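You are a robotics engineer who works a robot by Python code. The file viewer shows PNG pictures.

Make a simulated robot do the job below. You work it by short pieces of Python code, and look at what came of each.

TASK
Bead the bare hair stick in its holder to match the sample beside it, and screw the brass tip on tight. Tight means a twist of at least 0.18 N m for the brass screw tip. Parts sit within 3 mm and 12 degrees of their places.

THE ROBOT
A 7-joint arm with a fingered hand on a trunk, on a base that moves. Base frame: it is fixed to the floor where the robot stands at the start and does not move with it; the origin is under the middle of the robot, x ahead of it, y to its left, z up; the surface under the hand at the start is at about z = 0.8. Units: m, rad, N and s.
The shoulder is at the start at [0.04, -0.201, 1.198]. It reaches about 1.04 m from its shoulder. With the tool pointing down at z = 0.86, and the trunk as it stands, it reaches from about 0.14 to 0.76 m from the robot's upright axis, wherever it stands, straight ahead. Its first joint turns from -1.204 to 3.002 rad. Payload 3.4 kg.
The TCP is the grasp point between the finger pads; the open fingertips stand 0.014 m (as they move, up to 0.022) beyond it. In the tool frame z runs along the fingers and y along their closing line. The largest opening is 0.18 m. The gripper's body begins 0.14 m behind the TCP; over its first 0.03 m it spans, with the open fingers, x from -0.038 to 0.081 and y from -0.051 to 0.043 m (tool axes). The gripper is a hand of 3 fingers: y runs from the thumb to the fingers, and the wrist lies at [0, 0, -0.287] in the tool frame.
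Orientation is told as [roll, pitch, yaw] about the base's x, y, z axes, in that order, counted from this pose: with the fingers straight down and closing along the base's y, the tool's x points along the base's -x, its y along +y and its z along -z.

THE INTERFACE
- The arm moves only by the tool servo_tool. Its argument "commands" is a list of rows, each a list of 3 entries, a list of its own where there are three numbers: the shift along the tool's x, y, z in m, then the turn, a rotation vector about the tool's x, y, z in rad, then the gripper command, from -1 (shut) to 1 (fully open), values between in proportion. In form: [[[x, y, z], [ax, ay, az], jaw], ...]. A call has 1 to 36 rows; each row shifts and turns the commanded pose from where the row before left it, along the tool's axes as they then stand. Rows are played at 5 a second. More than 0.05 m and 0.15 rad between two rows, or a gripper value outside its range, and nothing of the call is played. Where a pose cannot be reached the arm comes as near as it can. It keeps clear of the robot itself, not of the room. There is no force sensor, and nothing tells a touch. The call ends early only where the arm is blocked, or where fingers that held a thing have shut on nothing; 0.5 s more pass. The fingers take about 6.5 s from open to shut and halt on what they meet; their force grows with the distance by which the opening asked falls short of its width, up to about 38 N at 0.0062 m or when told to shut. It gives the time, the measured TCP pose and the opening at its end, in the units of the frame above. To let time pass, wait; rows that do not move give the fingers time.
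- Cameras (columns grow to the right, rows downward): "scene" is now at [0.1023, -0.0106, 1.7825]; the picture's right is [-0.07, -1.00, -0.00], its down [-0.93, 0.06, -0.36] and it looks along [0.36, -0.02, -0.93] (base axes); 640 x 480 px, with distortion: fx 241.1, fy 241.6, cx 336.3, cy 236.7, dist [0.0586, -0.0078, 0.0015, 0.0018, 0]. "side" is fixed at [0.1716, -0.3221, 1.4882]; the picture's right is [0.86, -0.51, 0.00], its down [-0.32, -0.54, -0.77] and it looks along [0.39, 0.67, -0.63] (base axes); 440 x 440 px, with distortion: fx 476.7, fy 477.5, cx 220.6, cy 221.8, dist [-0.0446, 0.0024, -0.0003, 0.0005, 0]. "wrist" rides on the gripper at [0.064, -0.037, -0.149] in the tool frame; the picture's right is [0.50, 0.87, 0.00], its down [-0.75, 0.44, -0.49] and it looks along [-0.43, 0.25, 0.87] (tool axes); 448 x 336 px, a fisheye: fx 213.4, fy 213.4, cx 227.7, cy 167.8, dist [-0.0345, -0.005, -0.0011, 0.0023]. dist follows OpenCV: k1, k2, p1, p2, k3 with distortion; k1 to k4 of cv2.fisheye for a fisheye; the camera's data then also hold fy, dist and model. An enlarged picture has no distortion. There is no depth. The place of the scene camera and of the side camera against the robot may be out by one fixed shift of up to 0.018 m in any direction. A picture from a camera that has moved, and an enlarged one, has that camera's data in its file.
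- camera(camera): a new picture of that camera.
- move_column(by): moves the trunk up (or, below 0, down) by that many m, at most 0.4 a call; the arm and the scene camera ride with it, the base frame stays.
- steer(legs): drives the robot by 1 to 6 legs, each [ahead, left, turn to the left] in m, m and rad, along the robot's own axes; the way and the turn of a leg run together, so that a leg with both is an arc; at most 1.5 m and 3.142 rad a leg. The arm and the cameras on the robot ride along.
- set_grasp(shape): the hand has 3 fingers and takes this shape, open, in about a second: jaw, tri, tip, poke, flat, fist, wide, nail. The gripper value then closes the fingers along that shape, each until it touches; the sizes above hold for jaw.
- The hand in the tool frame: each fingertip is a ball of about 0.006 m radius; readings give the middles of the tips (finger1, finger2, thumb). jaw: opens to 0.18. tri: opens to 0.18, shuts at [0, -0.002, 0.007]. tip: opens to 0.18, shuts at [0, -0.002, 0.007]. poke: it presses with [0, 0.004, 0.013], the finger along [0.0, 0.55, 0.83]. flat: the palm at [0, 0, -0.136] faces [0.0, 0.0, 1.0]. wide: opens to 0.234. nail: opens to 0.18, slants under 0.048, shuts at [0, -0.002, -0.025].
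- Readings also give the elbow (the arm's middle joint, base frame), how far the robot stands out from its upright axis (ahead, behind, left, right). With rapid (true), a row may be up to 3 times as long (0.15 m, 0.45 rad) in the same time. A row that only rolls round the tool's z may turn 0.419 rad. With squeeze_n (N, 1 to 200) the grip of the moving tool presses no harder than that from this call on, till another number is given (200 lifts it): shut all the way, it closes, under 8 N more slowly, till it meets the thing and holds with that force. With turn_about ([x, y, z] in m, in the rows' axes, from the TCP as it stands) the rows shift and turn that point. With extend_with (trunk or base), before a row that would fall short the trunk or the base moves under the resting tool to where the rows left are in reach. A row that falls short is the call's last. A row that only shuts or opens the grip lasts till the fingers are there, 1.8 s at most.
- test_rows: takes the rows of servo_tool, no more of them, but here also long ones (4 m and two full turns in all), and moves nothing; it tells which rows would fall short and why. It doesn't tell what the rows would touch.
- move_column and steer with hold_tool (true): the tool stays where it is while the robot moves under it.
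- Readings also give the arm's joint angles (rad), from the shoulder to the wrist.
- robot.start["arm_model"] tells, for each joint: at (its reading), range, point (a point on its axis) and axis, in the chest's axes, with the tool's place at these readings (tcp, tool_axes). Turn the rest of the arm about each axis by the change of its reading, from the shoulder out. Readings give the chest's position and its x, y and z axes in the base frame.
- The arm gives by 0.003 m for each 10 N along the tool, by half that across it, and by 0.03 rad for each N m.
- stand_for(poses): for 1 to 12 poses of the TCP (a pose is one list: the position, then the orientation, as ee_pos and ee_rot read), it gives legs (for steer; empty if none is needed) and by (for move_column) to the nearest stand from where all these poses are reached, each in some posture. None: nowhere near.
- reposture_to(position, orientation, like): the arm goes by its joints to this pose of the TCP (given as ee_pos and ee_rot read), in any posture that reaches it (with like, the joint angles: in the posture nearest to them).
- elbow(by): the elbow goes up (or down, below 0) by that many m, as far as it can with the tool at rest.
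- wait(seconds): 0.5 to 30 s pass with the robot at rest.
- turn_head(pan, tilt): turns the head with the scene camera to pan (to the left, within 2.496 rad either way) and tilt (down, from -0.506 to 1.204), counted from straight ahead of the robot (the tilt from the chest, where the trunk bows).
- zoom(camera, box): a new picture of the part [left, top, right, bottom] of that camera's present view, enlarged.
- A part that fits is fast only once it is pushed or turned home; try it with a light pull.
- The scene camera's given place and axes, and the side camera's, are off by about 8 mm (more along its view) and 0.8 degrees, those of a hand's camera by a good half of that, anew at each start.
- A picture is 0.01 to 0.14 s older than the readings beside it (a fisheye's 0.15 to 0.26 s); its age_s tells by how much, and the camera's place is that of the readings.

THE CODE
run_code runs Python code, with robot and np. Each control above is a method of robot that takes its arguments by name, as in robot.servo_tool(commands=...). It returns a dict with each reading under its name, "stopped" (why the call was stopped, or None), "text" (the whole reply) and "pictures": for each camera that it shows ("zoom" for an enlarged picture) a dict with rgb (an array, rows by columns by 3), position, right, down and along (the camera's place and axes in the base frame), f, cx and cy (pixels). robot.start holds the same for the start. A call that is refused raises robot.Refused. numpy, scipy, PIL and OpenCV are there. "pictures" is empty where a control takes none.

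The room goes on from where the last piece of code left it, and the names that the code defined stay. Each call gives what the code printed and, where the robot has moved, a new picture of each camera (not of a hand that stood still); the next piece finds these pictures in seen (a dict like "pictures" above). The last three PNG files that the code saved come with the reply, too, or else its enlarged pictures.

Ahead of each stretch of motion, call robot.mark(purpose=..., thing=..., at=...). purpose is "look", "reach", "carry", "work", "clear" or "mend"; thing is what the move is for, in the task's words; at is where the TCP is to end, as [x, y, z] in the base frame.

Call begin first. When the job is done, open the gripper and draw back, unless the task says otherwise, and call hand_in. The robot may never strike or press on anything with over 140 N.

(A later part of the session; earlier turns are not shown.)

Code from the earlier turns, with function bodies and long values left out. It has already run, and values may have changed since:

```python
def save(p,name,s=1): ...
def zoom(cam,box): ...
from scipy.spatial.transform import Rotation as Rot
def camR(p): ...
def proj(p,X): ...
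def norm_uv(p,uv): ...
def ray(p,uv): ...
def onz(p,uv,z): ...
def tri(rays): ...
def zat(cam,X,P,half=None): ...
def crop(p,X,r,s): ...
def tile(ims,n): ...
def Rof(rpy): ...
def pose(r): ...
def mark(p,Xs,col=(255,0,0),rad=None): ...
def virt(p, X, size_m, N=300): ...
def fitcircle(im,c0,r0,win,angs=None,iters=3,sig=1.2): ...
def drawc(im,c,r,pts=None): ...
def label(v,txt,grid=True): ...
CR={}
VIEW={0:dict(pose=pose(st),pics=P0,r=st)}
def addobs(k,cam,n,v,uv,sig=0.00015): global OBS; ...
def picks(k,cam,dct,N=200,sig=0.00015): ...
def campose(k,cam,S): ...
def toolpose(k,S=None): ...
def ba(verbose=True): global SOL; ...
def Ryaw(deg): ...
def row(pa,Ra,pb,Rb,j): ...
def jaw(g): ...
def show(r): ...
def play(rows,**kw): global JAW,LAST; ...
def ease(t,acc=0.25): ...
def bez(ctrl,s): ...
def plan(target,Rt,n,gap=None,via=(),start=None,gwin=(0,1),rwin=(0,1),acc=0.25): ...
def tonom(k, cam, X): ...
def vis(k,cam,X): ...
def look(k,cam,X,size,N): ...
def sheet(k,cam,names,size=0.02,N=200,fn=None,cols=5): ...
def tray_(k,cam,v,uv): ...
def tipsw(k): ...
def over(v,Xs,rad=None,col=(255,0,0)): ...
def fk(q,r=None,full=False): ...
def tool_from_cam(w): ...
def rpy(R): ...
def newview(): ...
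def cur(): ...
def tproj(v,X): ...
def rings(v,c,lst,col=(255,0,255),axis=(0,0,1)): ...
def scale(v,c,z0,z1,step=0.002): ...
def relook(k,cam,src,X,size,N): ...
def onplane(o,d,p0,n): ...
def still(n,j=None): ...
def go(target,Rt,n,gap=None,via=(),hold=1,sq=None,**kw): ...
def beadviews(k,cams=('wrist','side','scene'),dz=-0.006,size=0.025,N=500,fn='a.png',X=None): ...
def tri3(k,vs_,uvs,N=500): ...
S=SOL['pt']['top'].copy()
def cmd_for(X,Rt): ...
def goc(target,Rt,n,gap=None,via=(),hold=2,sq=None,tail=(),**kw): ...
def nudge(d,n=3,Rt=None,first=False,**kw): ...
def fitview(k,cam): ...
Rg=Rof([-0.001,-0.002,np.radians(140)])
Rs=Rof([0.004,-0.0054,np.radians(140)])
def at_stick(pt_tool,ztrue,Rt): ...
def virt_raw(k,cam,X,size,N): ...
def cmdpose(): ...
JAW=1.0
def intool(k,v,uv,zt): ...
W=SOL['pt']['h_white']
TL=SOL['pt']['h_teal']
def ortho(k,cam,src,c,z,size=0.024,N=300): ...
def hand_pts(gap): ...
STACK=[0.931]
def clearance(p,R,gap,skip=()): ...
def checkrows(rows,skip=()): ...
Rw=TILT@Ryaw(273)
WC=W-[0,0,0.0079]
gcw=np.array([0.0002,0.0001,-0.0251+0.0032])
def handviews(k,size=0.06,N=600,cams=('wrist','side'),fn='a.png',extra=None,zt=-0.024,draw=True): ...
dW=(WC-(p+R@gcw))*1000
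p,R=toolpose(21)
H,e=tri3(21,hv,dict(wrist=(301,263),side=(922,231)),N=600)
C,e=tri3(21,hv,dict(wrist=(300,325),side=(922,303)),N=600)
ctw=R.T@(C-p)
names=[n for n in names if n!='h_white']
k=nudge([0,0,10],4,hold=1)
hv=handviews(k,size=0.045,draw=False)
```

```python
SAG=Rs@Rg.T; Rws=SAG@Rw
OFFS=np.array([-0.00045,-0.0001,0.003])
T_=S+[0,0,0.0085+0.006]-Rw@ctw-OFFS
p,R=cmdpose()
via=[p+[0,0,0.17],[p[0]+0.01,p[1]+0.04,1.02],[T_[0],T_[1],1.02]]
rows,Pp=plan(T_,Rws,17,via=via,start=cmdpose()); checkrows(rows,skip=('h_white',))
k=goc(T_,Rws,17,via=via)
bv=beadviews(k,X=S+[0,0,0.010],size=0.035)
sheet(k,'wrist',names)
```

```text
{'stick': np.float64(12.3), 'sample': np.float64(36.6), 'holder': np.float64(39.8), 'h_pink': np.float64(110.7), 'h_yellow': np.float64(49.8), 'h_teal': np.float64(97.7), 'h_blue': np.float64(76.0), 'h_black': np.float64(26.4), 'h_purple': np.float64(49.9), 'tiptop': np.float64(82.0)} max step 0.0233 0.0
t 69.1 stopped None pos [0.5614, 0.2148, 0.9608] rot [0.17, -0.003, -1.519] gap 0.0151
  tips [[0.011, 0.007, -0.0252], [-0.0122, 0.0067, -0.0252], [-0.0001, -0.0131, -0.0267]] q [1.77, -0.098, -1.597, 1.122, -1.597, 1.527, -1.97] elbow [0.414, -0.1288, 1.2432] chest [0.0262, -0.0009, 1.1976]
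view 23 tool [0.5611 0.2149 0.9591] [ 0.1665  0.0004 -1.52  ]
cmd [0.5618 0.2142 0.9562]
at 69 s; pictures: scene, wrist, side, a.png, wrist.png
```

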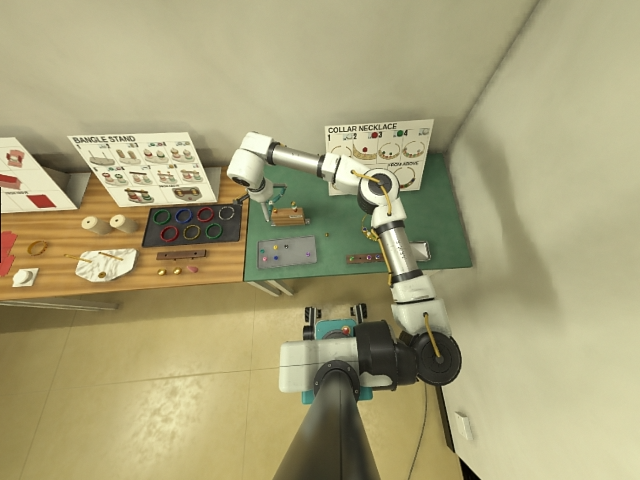

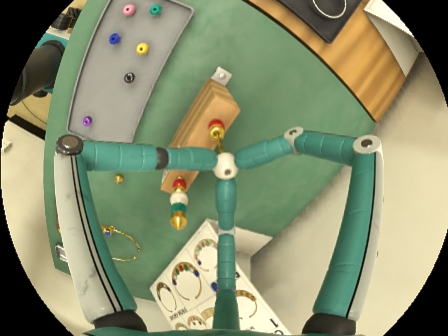

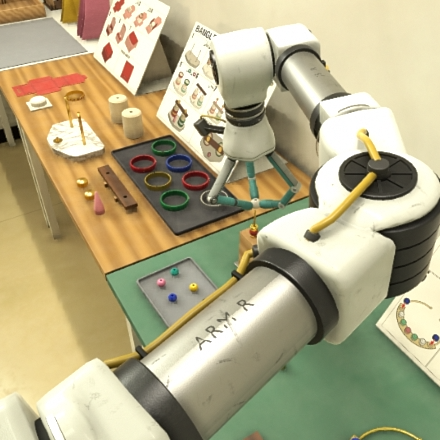

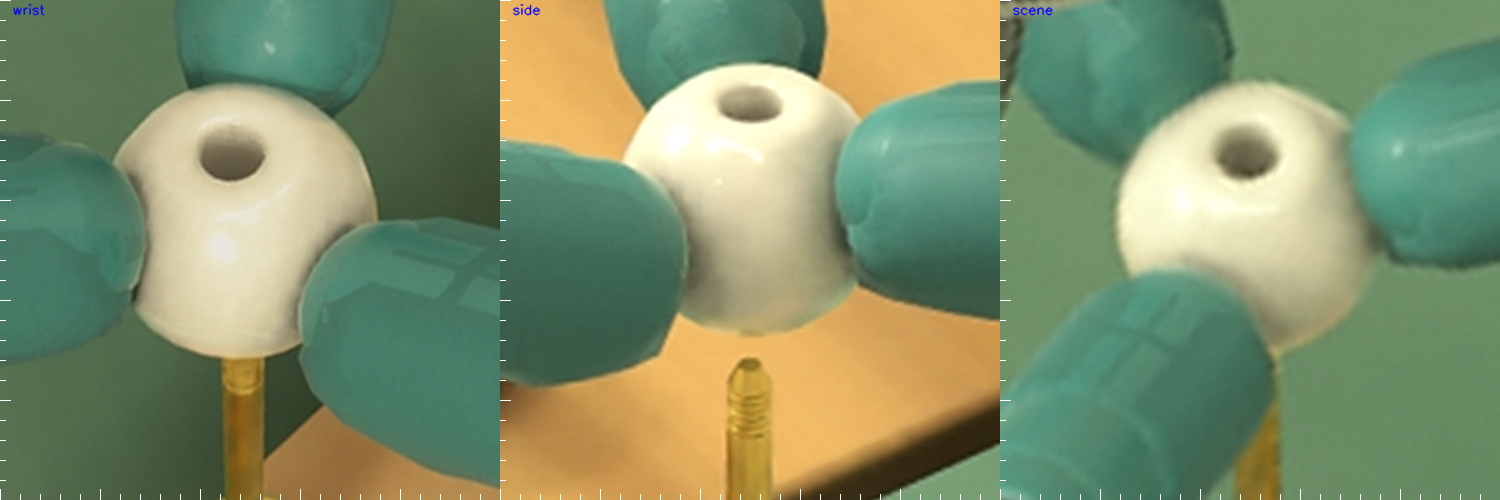

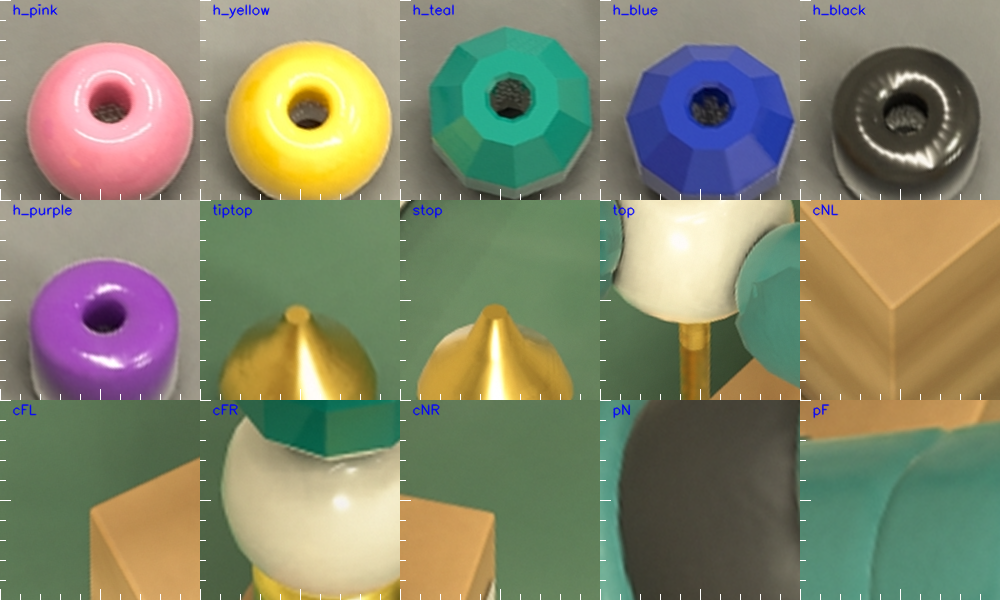

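```python
picks(23,'wrist',dict(h_pink=(110,102),h_yellow=(308,108),h_teal=(510,97),h_blue=(711,108),h_black=(905,114),h_purple=(104,316),tiptop=(297,314),stop=(495,311),cNL=(892,308),cFL=(90,510),cNR=(495,513)))
fitview(23,'wrist'); p,R=toolpose(23); print(p,rpy(R),'true-cmd',(p-cmdpose()[0])*1000)
cs={};ims=[]
for cam,c0,angs in (('wrist',(238,220),np.r_[68:135:3,210:355:3]),('side',(250,198),np.r_[48:115:3,200:320:3]),('scene',(251,216),np.r_[25:75:3,160:315:3])):
    c_,r_,pts,e=fitcircle(bv[cam]['rgb'],c0,136,10,angs=angs); cs[cam]=c_; print(cam,c_,r_,e); ims.append(drawc(bv[cam]['rgb'],c_,r_,pts))
save(tile(ims,3),'a.png')
H,e=tri3(23,bv,dict(wrist=(232,152),side=(750,104),scene=(1247,152))); print((H-S)*1000,np.array(e)*1000,R.T@(H-p)*1000)
C,e=tri3(23,bv,cs); print((C-S)*1000,np.array(e)*1000,R.T@(C-p)*1000)
```

```text
fit 23 wrist [ 0.1387 -1.1341  0.6373 -1.287   1.4977 -1.2157] res [0.4 0.6 1.3 1.1 1.3 1.3 1.  0.8 1.  1.8 0.6]
[0.5613 0.2138 0.9597] [ 0.1649 -0.0008 -1.5212] true-cmd [-0.5087 -0.3389  3.505 ]
wrist [238.0662 220.2228] 138.70391280633848 0.4805531704316337
side [251.9256 198.8952] 135.75450780258456 0.41435448950909404
scene [252.5408 218.1293] 135.3345456440178 0.9907442722380608
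[ 0.2549  0.129  22.6409] [0.3952 0.1743 0.2269] [  0.6893   0.4567 -28.9973]
[ 0.1318 -0.2776 14.605 ] [0.3762 0.1242 0.271 ] [  0.2956  -1.0037 -21.0936]
at 69 s; pictures: a.png
```

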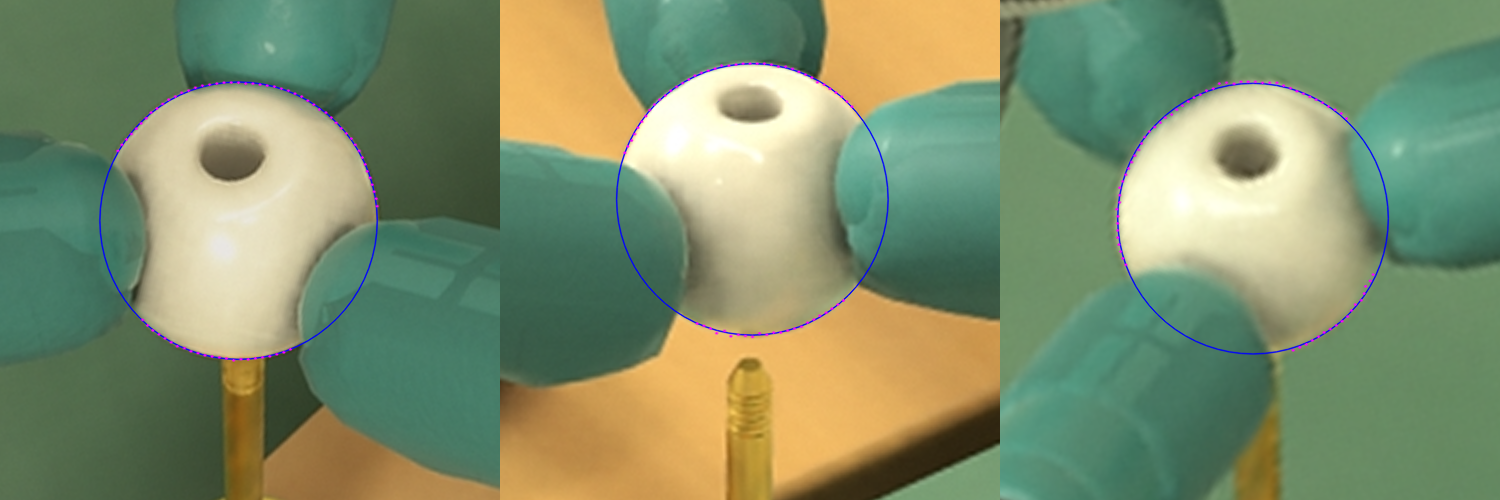

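```python
ctw=R.T@(C-p)
def move_pt(pt,d,rv=(0,0,0),n=4,**kw):
    p,R=cmdpose(); Rn=Rot.from_rotvec(rv).as_matrix()@R
    return goc(p+R@pt+np.array(d,float)/1000-Rn@pt,Rn,n,**kw)
k=move_pt(ctw,[-0.2,-0.15,-5.5],rv=np.radians([2.8,-1.0,0]),n=5)
bv=beadviews(k,X=S+[0,0,0.008],size=0.035)
cs={}
for cam,c0,angs in (('wrist',(245,245),np.r_[68:135:3,210:355:3]),('side',(250,238),np.r_[48:115:3,200:320:3]),('scene',(255,245),np.r_[25:75:3,160:315:3])):
    c_,r_,pts,e=fitcircle(bv[cam]['rgb'],c0,136,22,angs=angs,iters=4); cs[cam]=c_; print(cam,c_,r_,e)
```

```text
t 70.6 stopped None pos [0.5601, 0.2135, 0.9556] rot [0.189, 0.042, -1.522] gap 0.0154
  tips [[0.011, 0.007, -0.0252], [-0.0122, 0.0067, -0.0252], [0.0005, -0.0137, -0.0259]] q [1.756, -0.059, -1.592, 1.183, -1.616, 1.48, -1.941] elbow [0.4233, -0.1456, 1.2378] chest [0.0262, -0.0011, 1.1976]
view 24 tool [0.5609 0.2164 0.953 ] [ 0.1878  0.046  -1.5201]
cmd [0.562  0.215  0.9508]
wrist [240.8725 261.0028] 136.0538057861805 0.44074500218680157
side [256.596  243.9555] 135.36370589322124 0.38367898236862175
scene [265.8644 249.469 ] 135.1873192702933 0.5015401953955347
at 71 s; pictures: scene, wrist, side, a.png
```

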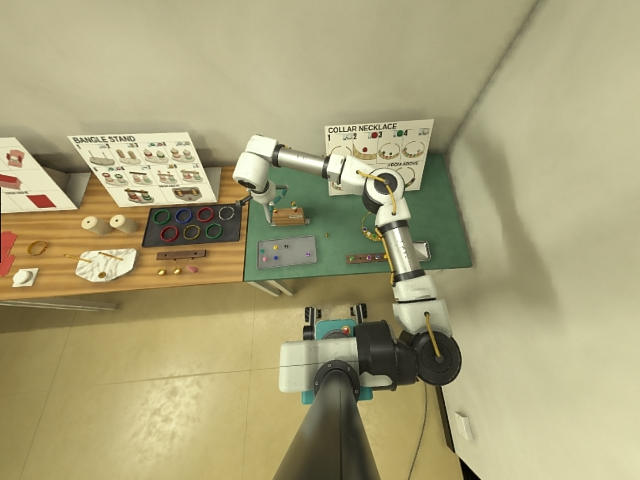

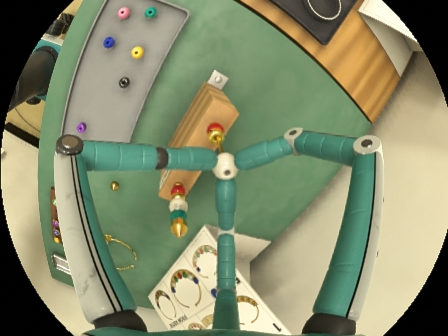

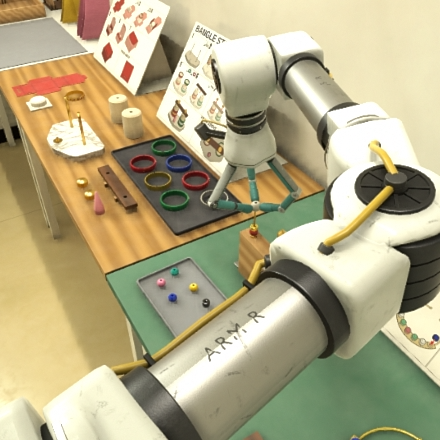

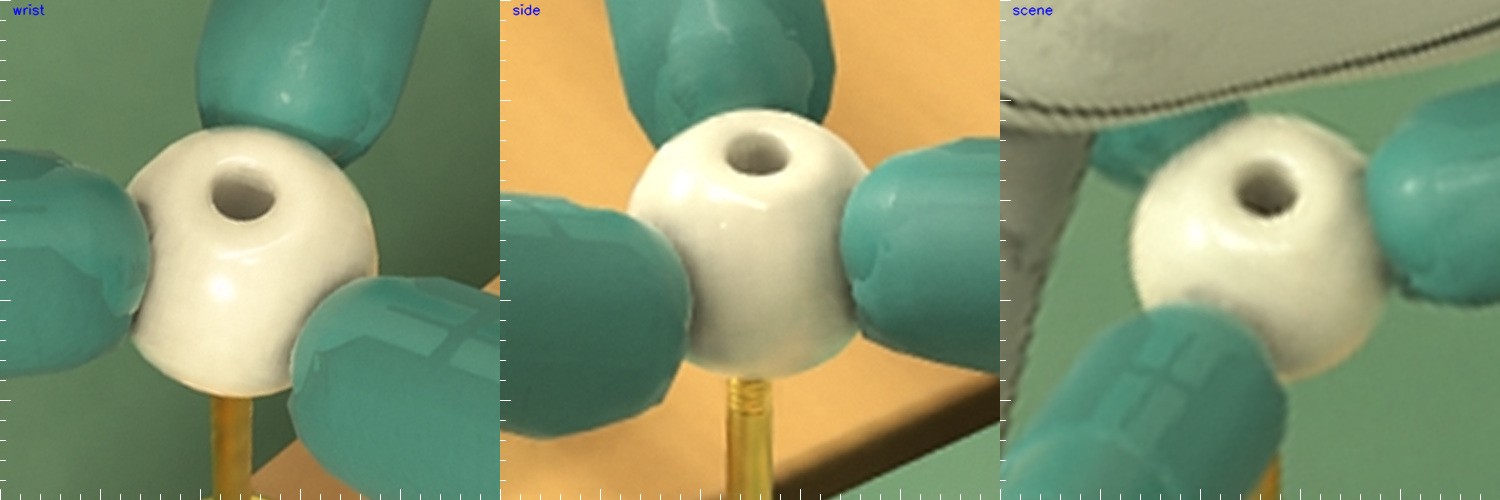

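```python
def path_rows(offs,j=None):
    p,R=cmdpose(); rows=[]; prev=np.zeros(3)
    for o in offs:
        o=np.array(o,float)/1000; rows.append([list(map(float,R.T@(o-prev))),[0,0,0],JAW if j is None else j]); prev=o
    return rows
def run(rows,**kw):
    r=play(rows,**kw); k=newview(); VIEW[k]['cmd']=cmdpose(); print('cmd',cmdpose()[0],rpy(cmdpose()[1])); return k
k=run(path_rows([(0.1,0.8,-0.2),(0.12,0.9,-1),(0.15,0.92,-2.5),(0.2,0.95,-5),(0.25,1.0,-8.5),(0.3,1.05,-12.5),(0.3,1.1,-16),(0.3,1.1,-18)])+still(2))
bv=beadviews(k,X=S+[0,0,-0.008],size=0.035)
```

```text
t 72.9 stopped None pos [0.5609, 0.2166, 0.9369] rot [0.189, 0.042, -1.522] gap 0.0154
  tips [[0.011, 0.007, -0.0252], [-0.0122, 0.0067, -0.0252], [0.0005, -0.0137, -0.0259]] q [1.733, -0.063, -1.607, 1.183, -1.632, 1.457, -1.934] elbow [0.42, -0.1429, 1.2315] chest [0.0262, -0.001, 1.1976]
view 25 tool [0.5606 0.2168 0.936 ] [ 0.1863  0.0458 -1.5205]
cmd [0.5623 0.2161 0.9328] [ 0.1886  0.0469 -1.5179]
at 73 s; pictures: scene, wrist, side, a.png
```

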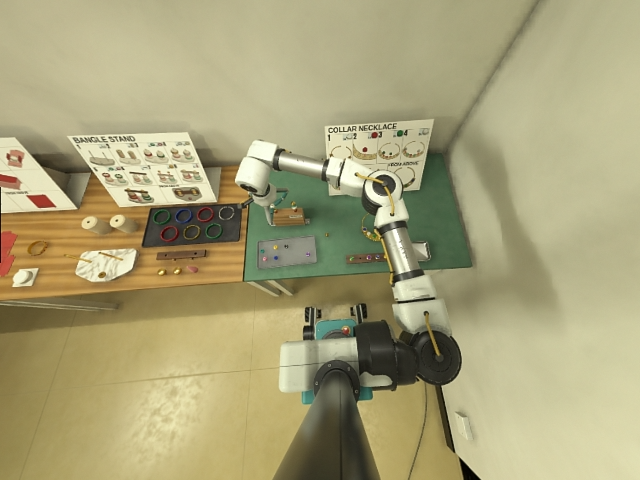

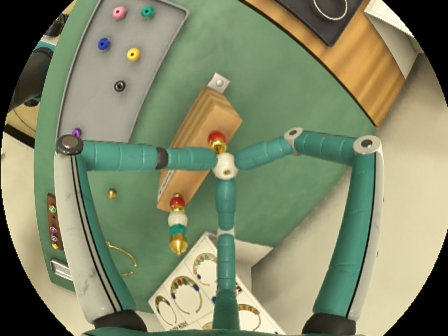

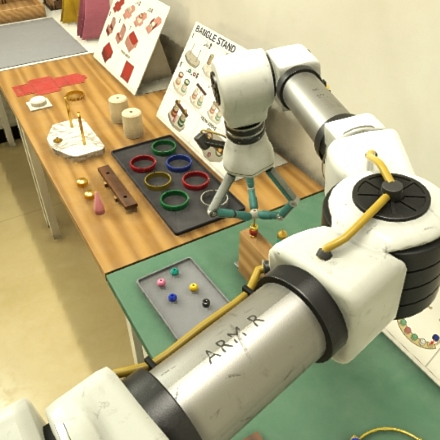

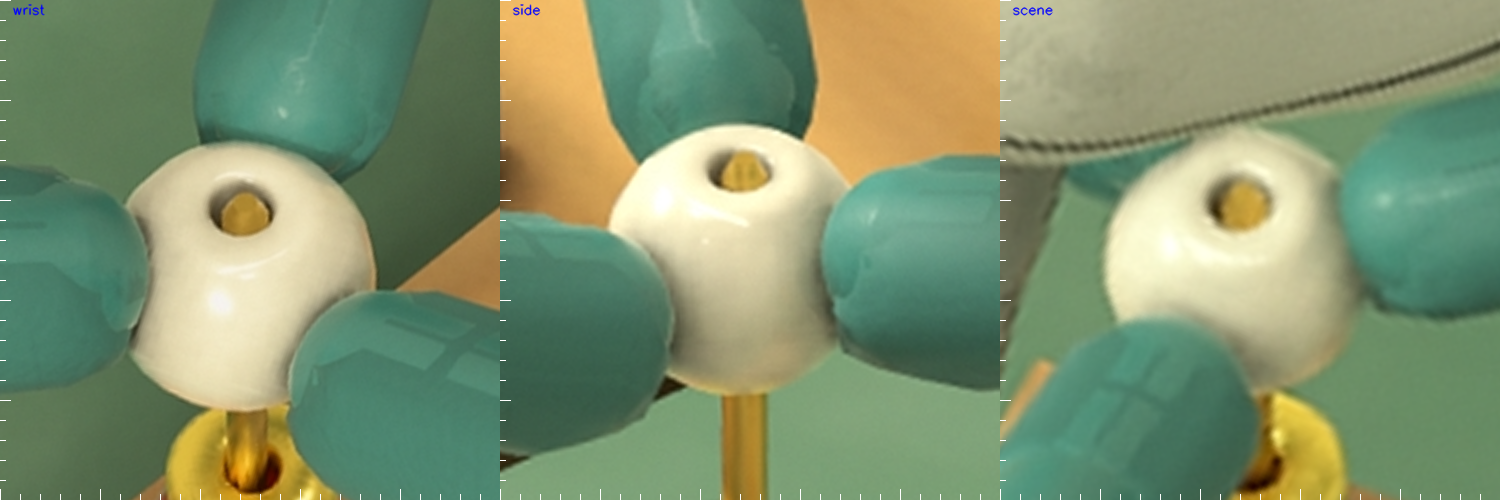

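```python
rows=path_rows([(0.15,-0.5,-1.5),(0.2,-0.65,-5),(0.2,-0.65,-9.5),(0.2,-0.65,-13.5),(0.2,-0.65,-16.2),(0.2,-0.65,-17.3)])+still(1)+still(1,jaw(0.030))
checkrows(rows,skip=('h_white',))
k=run(rows)
bv=beadviews(k,X=np.r_[S[:2],0.935],size=0.07)
STACK[0]=0.9475
# teal: facets and finger directions
v=CR[23,'wrist','h_teal']; im=ortho(23,'wrist',v['src'],TL,0.812,size=0.024,N=600); save(im,'b.png')
for y in range(200,300,10):
    print(y,{n:round(x*1000,1) for n,x in clearance(np.r_[TL[:2],0.7853],Ryaw(y),0.026,skip=('h_white','h_teal','tiptop','h_purple')).items()})
```

```text
{'stick': np.float64(2.7), 'sample': np.float64(19.4), 'holder': np.float64(28.9), 'h_pink': np.float64(181.7), 'h_yellow': np.float64(146.6), 'h_teal': np.float64(170.4), 'h_blue': np.float64(171.2), 'h_black': np.float64(148.0), 'h_purple': np.float64(198.5), 'tiptop': np.float64(214.2)} max step 0.0045 0.0
t 75.3 stopped None pos [0.5613, 0.2135, 0.9181] rot [0.186, 0.042, -1.52] gap 0.0305
  tips [[0.0185, 0.0108, -0.0248], [-0.018, 0.0108, -0.0247], [-0.0007, -0.0201, -0.0248]] q [1.71, -0.061, -1.623, 1.187, -1.649, 1.435, -1.929] elbow [0.4218, -0.1442, 1.2214] chest [0.0261, -0.001, 1.1976]
view 26 tool [0.5598 0.2149 0.9177] [ 0.1878  0.0442 -1.5206]
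cmd [0.5625 0.2155 0.9155] [ 0.1886  0.0469 -1.5179]
200 {'stick': np.float64(64.5), 'sample': np.float64(134.6), 'holder': np.float64(45.2), 'h_pink': np.float64(3.2), 'h_yellow': np.float64(30.6), 'h_blue': np.float64(1.8), 'h_black': np.float64(61.0)}
210 {'stick': np.float64(74.7), 'sample': np.float64(144.0), 'holder': np.float64(54.8), 'h_pink': np.float64(8.6), 'h_yellow': np.float64(23.9), 'h_blue': np.float64(-0.8), 'h_black': np.float64(51.6)}
220 {'stick': np.float64(86.8), 'sample': np.float64(144.0), 'holder': np.float64(66.9), 'h_pink': np.float64(13.4), 'h_yellow': np.float64(15.8), 'h_blue': np.float64(1.5), 'h_black': np.float64(42.9)}
230 {'stick': np.float64(91.9), 'sample': np.float64(144.0), 'holder': np.float64(80.2), 'h_pink': np.float64(17.3), 'h_yellow': np.float64(6.7), 'h_blue': np.float64(8.5), 'h_black': np.float64(35.5)}
240 {'stick': np.float64(91.9), 'sample': np.float64(134.2), 'holder': np.float64(87.5), 'h_pink': np.float64(14.2), 'h_yellow': np.float64(-1.2), 'h_blue': np.float64(17.5), 'h_black': np.float64(30.8)}
250 {'stick': np.float64(91.9), 'sample': np.float64(123.4), 'holder': np.float64(87.5), 'h_pink': np.float64(9.8), 'h_yellow': np.float64(-2.8), 'h_blue': np.float64(27.0), 'h_black': np.float64(29.5)}
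260 {'stick': np.float64(85.3), 'sample': np.float64(114.9), 'holder': np.float64(79.4), 'h_pink': np.float64(5.3), 'h_yellow': np.float64(-2.7), 'h_blue': np.float64(36.3), 'h_black': np.float64(32.1)}
270 {'stick': np.float64(73.4), 'sample': np.float64(109.4), 'holder': np.float64(67.0), 'h_pink': np.float64(1.2), 'h_yellow': np.float64(2.3), 'h_blue': np.float64(42.9), 'h_black': np.float64(37.9)}
280 {'stick': np.float64(63.5), 'sample': np.float64(107.5), 'holder': np.float64(55.8), 'h_pink': np.float64(-1.9), 'h_yellow': np.float64(11.1), 'h_blue': np.float64(38.5), 'h_black': np.float64(46.0)}
290 {'stick': np.float64(57.0), 'sample': np.float64(109.5), 'holder': np.float64(46.1), 'h_pink': np.float64(-3.2), 'h_yellow': np.float64(20.0), 'h_blue': np.float64(32.9), 'h_black': np.float64(54.9)}
at 75 s; pictures: scene, wrist, side, a.png, b.png
```

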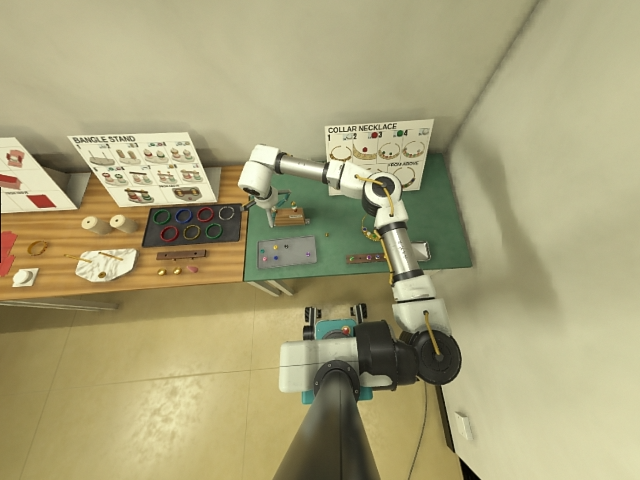

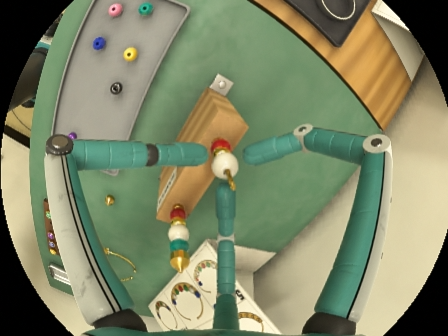

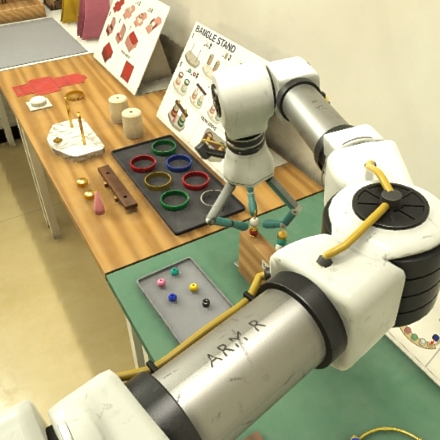

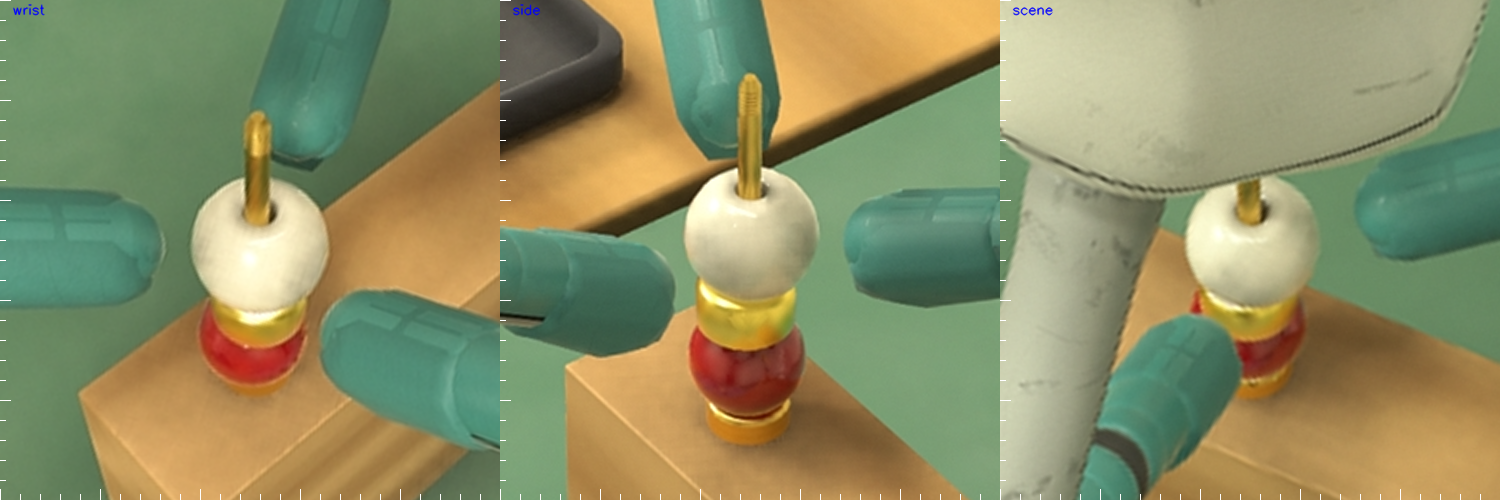

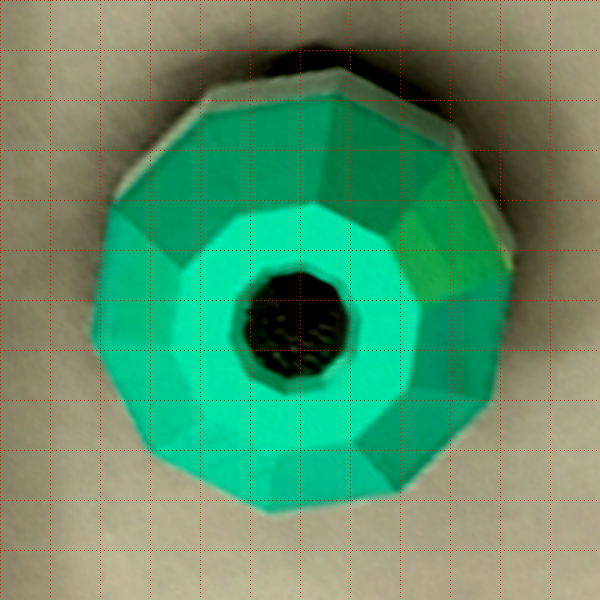

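```python
Rt_=Rof([0,0,np.radians(233)])
OFF=np.array([-0.001,-0.0004,0.0033])
gct=np.array([0.0003,0.0,0])
Tt=np.r_[TL[:2],0.7857]-Rt_@gct-OFF; Th=Tt+[0,0,0.016]
p,R=cmdpose()
via=[p+[0,0,0.085],p+[-0.02,0.01,0.075],[Th[0],Th[1],0.96],[Th[0],Th[1],0.90]]
rows,Pp=plan(Th,Rt_,19,gap=0.0245,via=via,start=cmdpose(),rwin=(0.2,0.9),gwin=(0.4,0.6)); checkrows(rows,skip=('h_white',))
robot.mark(purpose='reach',thing='teal faceted bead',at=[float(x) for x in Tt+OFF])
k=run(rows+still(2,rows[-1][2]))
hv=handviews(k,extra=TL)
sheet(k,'wrist',names)
```

```text
{'stick': np.float64(3.3), 'sample': np.float64(19.5), 'holder': np.float64(30.0), 'h_pink': np.float64(18.8), 'h_yellow': np.float64(16.2), 'h_teal': np.float64(7.2), 'h_blue': np.float64(21.4), 'h_black': np.float64(41.1), 'h_purple': np.float64(119.8), 'tiptop': np.float64(203.5)} max step 0.0224 0.072
t 80.4 stopped None pos [0.4267, 0.2905, 0.8016] rot [0.005, -0.002, -2.215] gap 0.0233
  tips [[0.0156, 0.0087, -0.0245], [-0.0159, 0.0096, -0.0235], [0.0003, -0.019, -0.0242]] q [1.524, -0.295, -1.728, 1.096, -1.621, 1.414, -1.094] elbow [0.3979, -0.0557, 1.1494] chest [0.0249, 0.0017, 1.1969]
view 27 tool [0.4252 0.292  0.8003] [ 0.0052  0.0003 -2.2147]
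cmd [0.4264 0.2919 0.7984] [-0.      0.     -2.2166]
at 80 s; pictures: scene, wrist, side, a.png, wrist.png
```

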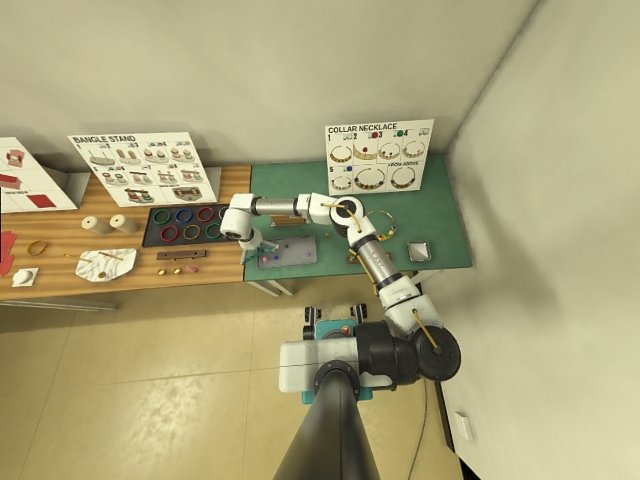

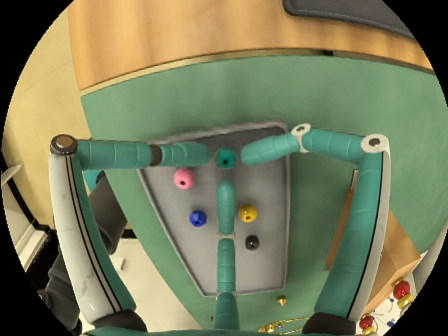

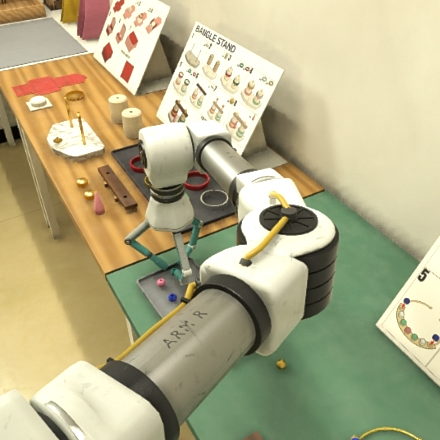

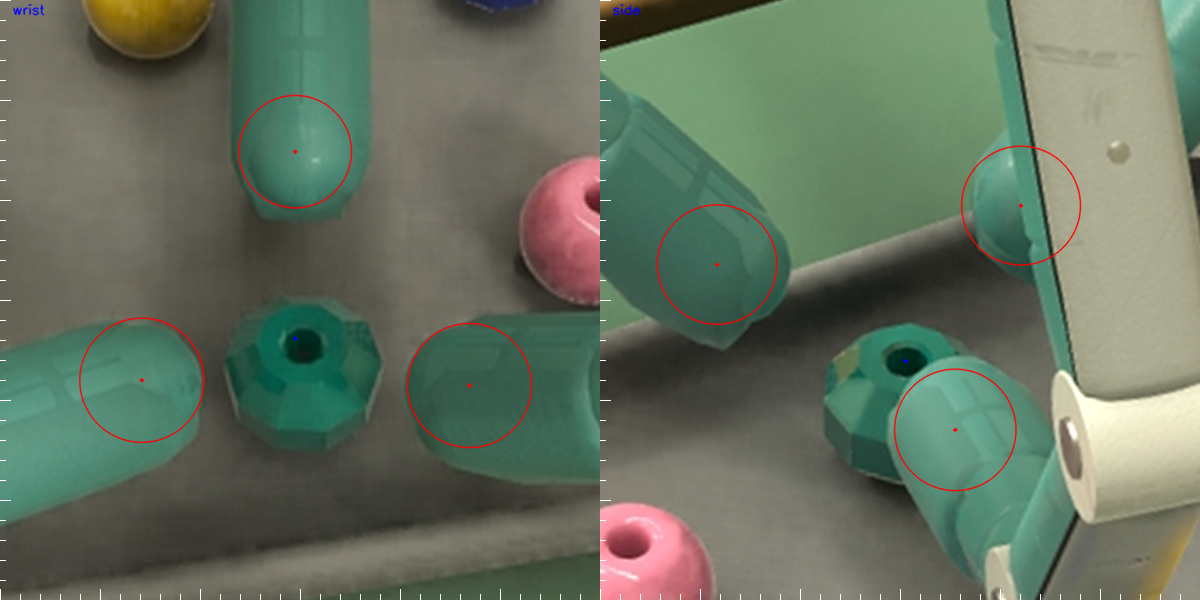

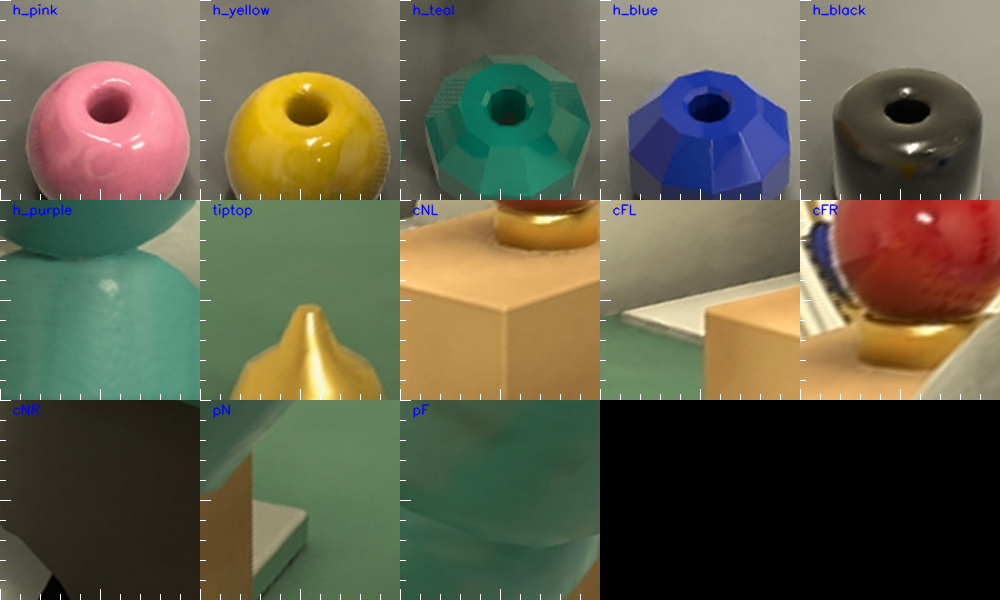

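```python
picks(27,'wrist',dict(h_pink=(108,107),h_yellow=(307,109),h_teal=(508,107),h_blue=(709,108),h_black=(907,110),tiptop=(309,308),cNL=(505,309),cFL=(706,311),pN=(308,511)))
fitview(27,'wrist'); p,R=toolpose(27); print(p,rpy(R),'true-cmd',(p-cmdpose()[0])*1000)
d=(np.r_[TL[:2],0.8107]-(p+R@(gct+[0,0,-0.025])))*1000; print(d)
assert np.abs(d[:2]).max()<2.5 and -17<d[2]<-13
k=nudge(d,5,first=True,hold=1,tail=still(1,-1),sq=5)
hv=handviews(k,extra=TL,size=0.045,draw=False)
```

```text
fit 27 wrist [ 0.7301 -0.3261  1.0808  0.312   1.3487  1.1125] res [0.7 0.4 0.5 0.4 0.7 1.1 0.9 1.3 1. ]
[0.4259 0.2917 0.8014] [ 0.0039 -0.0002 -2.2136] true-cmd [-0.4698 -0.2037  2.9516]
[ -0.4549  -0.2595 -15.6513]
t 82.7 stopped None pos [0.4248, 0.2898, 0.7866] rot [0.005, -0.002, -2.215] gap 0.0148
  tips [[0.0109, 0.0057, -0.0252], [-0.0113, 0.0062, -0.0255], [-0.0006, -0.013, -0.026]] q [1.501, -0.3, -1.747, 1.082, -1.635, 1.395, -1.098] elbow [0.396, -0.0593, 1.1409] chest [0.0248, 0.0016, 1.1969]
view 28 tool [0.4247 0.2918 0.7851] [ 0.0039  0.0006 -2.2124]
cmd [0.426  0.2916 0.7827]
at 83 s; pictures: scene, wrist, side, a.png
```

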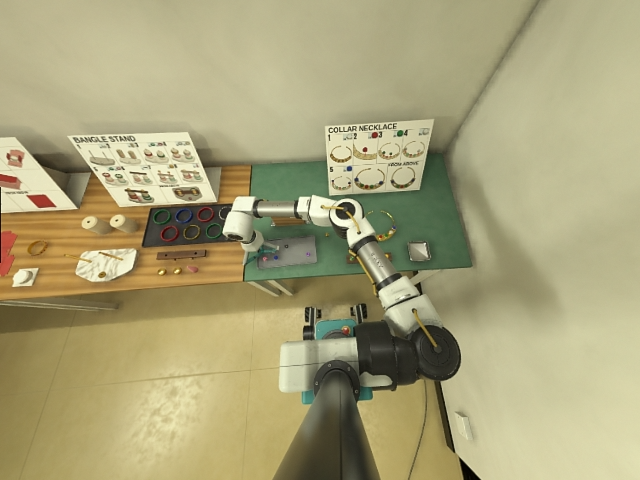

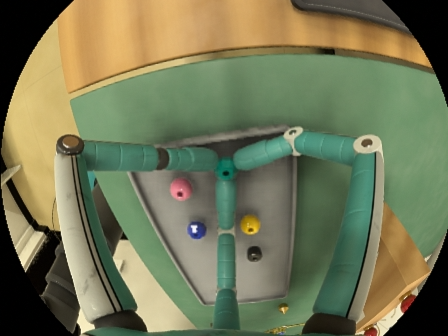

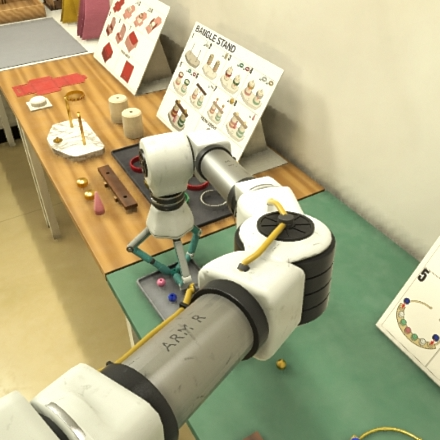

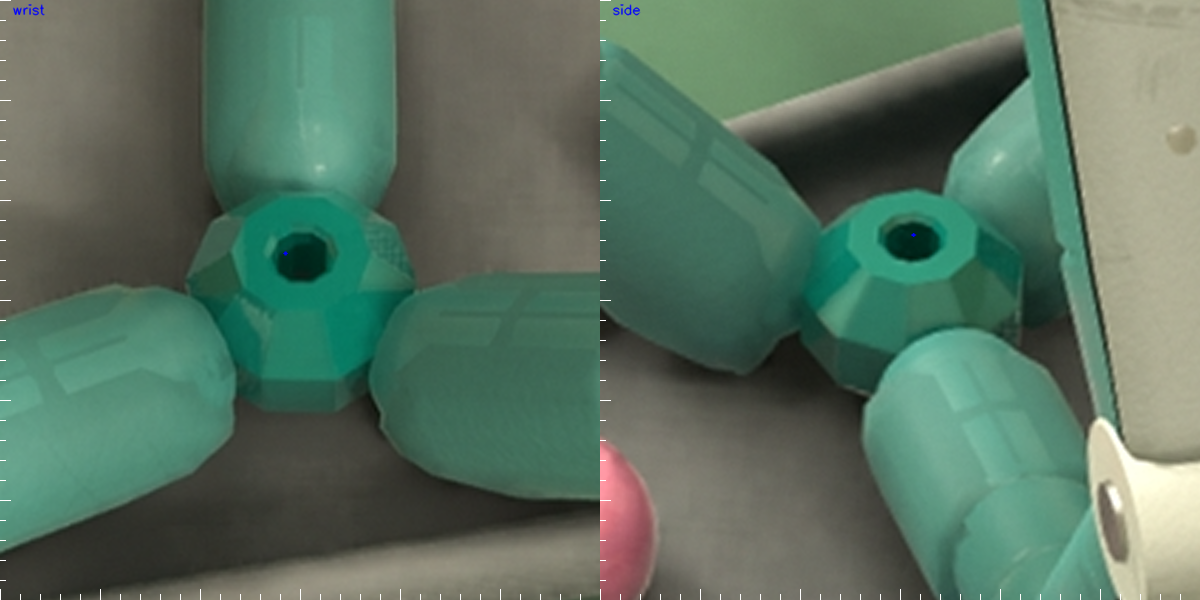

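```python
ht=intool(28,hv['wrist'],(302,257),-0.0301); print(ht*1000)
names=[n for n in names if n!='h_teal']
# true tilt at the stick for a commanded one (from the earlier fits)
for kk in (17,23): print(Rot.from_matrix(toolpose(kk)[1]@VIEW[kk]['cmd'][1].T).as_rotvec())
print(Rot.from_matrix(toolpose(27)[1]@VIEW[27]['cmd'][1].T).as_rotvec())
ES=Rot.from_rotvec(np.mean([Rot.from_matrix(toolpose(kk)[1]@VIEW[kk]['cmd'][1].T).as_rotvec() for kk in (17,23)],0)).as_matrix()
Rtrue=Ryaw(262); Rc=ES.T@Rtrue
OFFS=np.array([-0.0005,-0.0002,0.0034])
T_=S+[0,0,0.0128+0.005]-Rtrue@ht-OFFS
p,R=cmdpose()
via=[p+[0,0,0.17],[p[0]+0.04,p[1]-0.02,1.01],[T_[0],T_[1],1.01]]
rows,Pp=plan(T_,Rc,22,via=via,start=cmdpose(),acc=0.38,rwin=(0.25,0.9)); checkrows(rows,skip=('h_white','h_teal'))
robot.mark(purpose='carry',thing='teal faceted bead',at=[float(S[0]),float(S[1]),0.930])
k=run(rows+still(2))
bv=beadviews(k,X=S+[0,0,0.009],size=0.03)
sheet(k,'wrist',names)
```

```text
[ -0.095   -0.1373 -30.1   ]
[ 0.     -0.0065 -0.0004]
[ 0.0001  0.0037 -0.0028]
[-0.0025 -0.003   0.003 ]
{'stick': np.float64(8.9), 'sample': np.float64(25.3), 'holder': np.float64(67.3), 'h_pink': np.float64(16.3), 'h_yellow': np.float64(5.5), 'h_blue': np.float64(12.8), 'h_black': np.float64(38.3), 'h_purple': np.float64(113.4), 'tiptop': np.float64(200.6)} max step 0.0239 0.057
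t 87.8 stopped None pos [0.5558, 0.2139, 0.9542] rot [0.005, 0.002, -1.712] gap 0.0146
  tips [[0.0105, 0.0074, -0.0253], [-0.011, 0.0072, -0.0247], [-0.0006, -0.013, -0.026]] q [1.723, -0.14, -1.567, 0.948, -1.508, 1.609, -1.913] elbow [0.417, -0.1142, 1.2288] chest [0.0251, -0.0009, 1.1972]
view 29 tool [0.5556 0.2129 0.9529] [ 0.0027  0.0008 -1.7121]
cmd [0.5573 0.2145 0.95  ] [-0.0014 -0.0002 -1.7088]
at 88 s; pictures: scene, wrist, side, a.png, wrist.png
```

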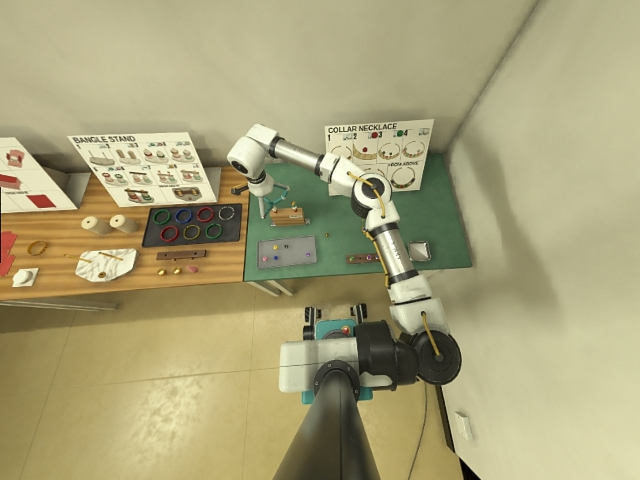

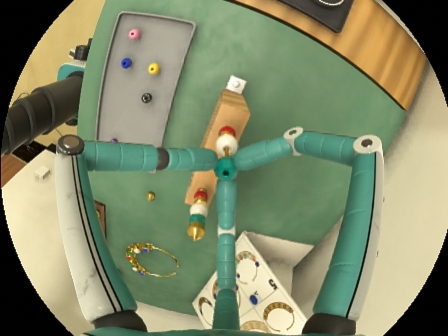

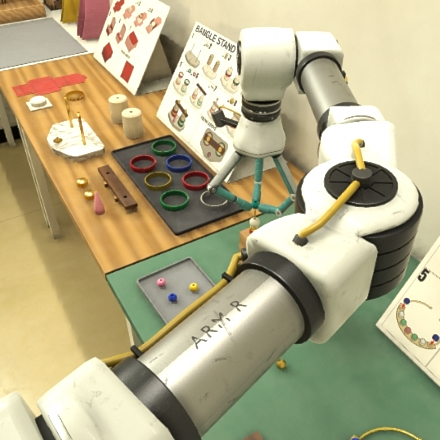

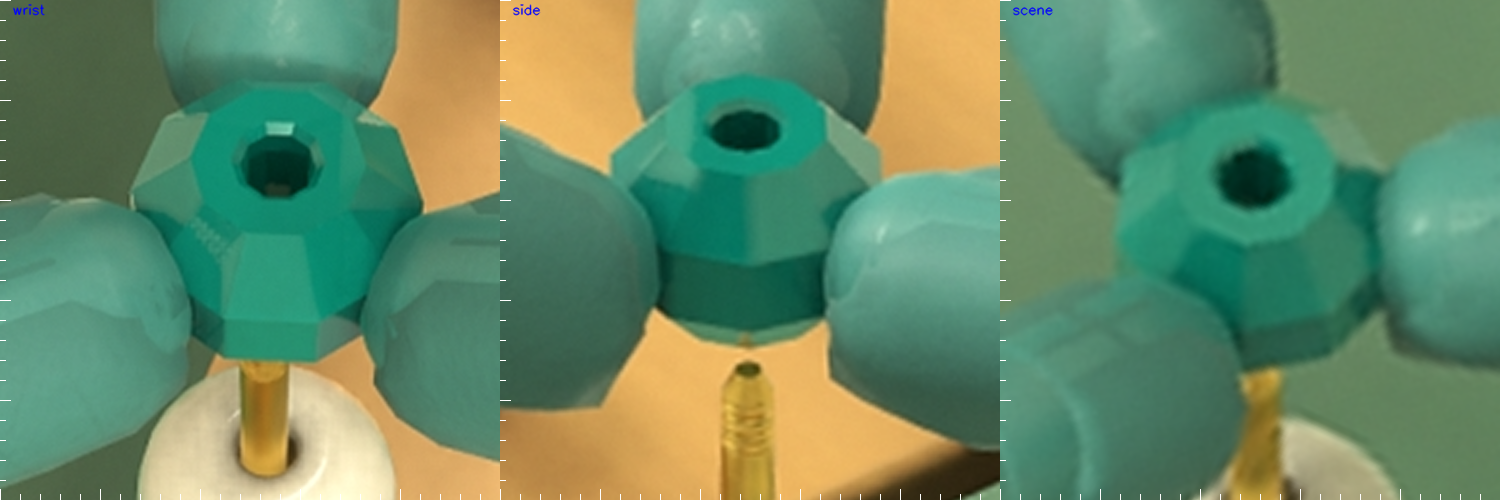

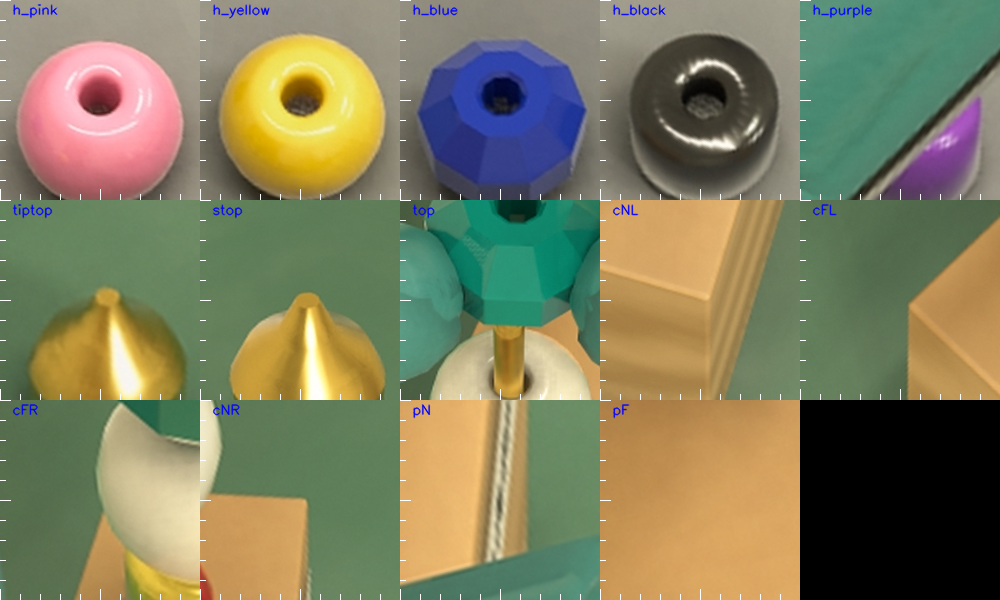

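```python
picks(29,'wrist',dict(h_pink=(100,96),h_yellow=(302,95),h_blue=(502,95),h_black=(704,98),tiptop=(108,297),stop=(307,300),cNL=(709,298),cFL=(908,306),cNR=(307,499)))
fitview(29,'wrist'); p,R=toolpose(29); print(p,rpy(R),'true-cmd',(p-cmdpose()[0])*1000)
H,e=tri3(29,bv,dict(wrist=(278,166),side=(744,131),scene=(1254,177))); print((H-S)*1000,np.array(e)*1000,R.T@(H-p)*1000)
for c_ in bv: print(c_,tproj(bv[c_],[S,S-[0,0,0.01],S+[0,0,0.018]]))
save(tile([label(over(rings(bv[c_],H,[(H[2]-0.0035,0.0085),(H[2]-0.0085,0.0085),(H[2],0.0023)]),[S,S-[0,0,0.01]]),'') for c_ in bv],3),'a.png')
```

```text
fit 29 wrist [0.7839 0.1349 0.0898 0.3985 0.9803 1.0618] res [0.5 0.3 0.4 1.7 0.8 1.  2.2 2.3 0.7]
[0.5564 0.213  0.953 ] [ 0.0016  0.0011 -1.7111] true-cmd [-0.9297 -1.4314  2.998 ]
[-0.7227 -0.5968 18.5783] [0.0672 0.1326 0.1167] [  0.5262  -0.4649 -31.2806]
wrist [[262.1037 322.813 ]
 [261.5167 392.6213]
 [263.3431 175.405 ]]
side [[248.8838 367.6877]
 [248.2084 497.2277]
 [250.1243 129.7641]]
scene [[250.7139 328.5937]
 [252.0405 415.0279]
 [248.2667 169.1411]]
at 88 s; pictures: a.png
```

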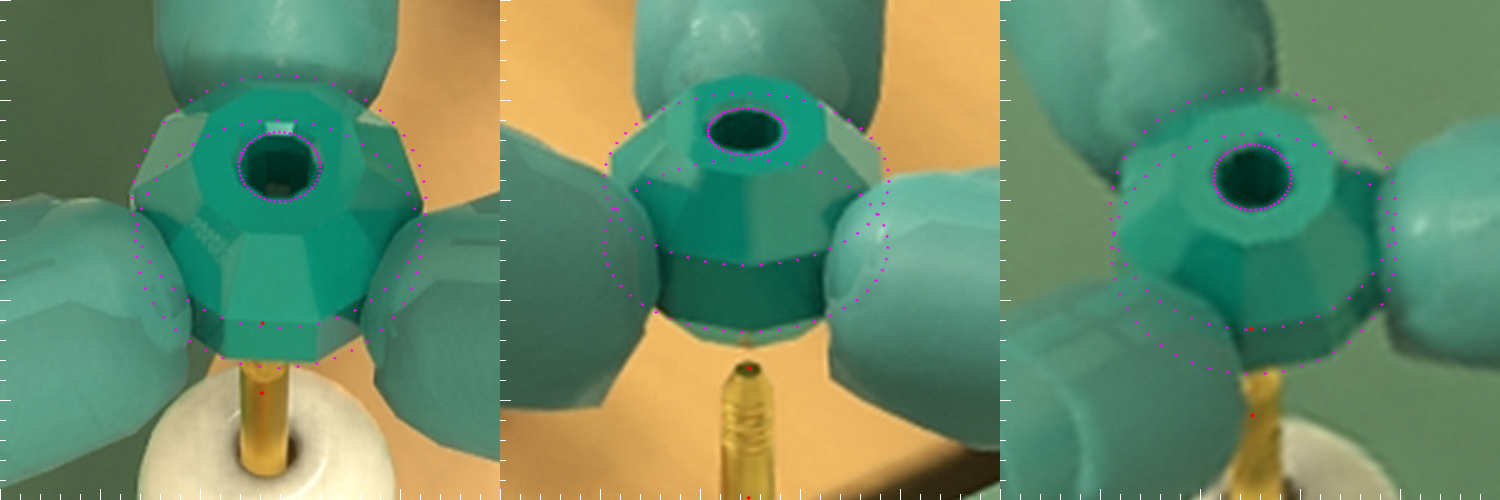

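```python
k=run(path_rows([(0.5,0.4,-0.8),(0.7,0.55,-2.5),(0.72,0.55,-4.5),(0.75,0.55,-7),(0.8,0.55,-10),(0.8,0.55,-13.5),(0.85,0.55,-17),(0.85,0.55,-20),(0.85,0.55,-22.3),(0.85,0.55,-23.4)])+still(2))
bv=beadviews(k,X=S+[0,0,-0.011],size=0.04)
```

```text
t 90.3 stopped None pos [0.5576, 0.2142, 0.9306] rot [0.005, 0.002, -1.712] gap 0.0141
  tips [[0.0114, 0.0065, -0.0251], [-0.0115, 0.0052, -0.0251], [-0.0006, -0.013, -0.026]] q [1.691, -0.141, -1.585, 0.946, -1.525, 1.58, -1.915] elbow [0.4154, -0.1153, 1.2173] chest [0.0251, -0.0009, 1.1972]
view 30 tool [0.5561 0.2137 0.9288] [ 0.0036  0.0029 -1.7126]
cmd [0.5582 0.215  0.9266] [-0.0014 -0.0002 -1.7088]
at 90 s; pictures: scene, wrist, side, a.png
```

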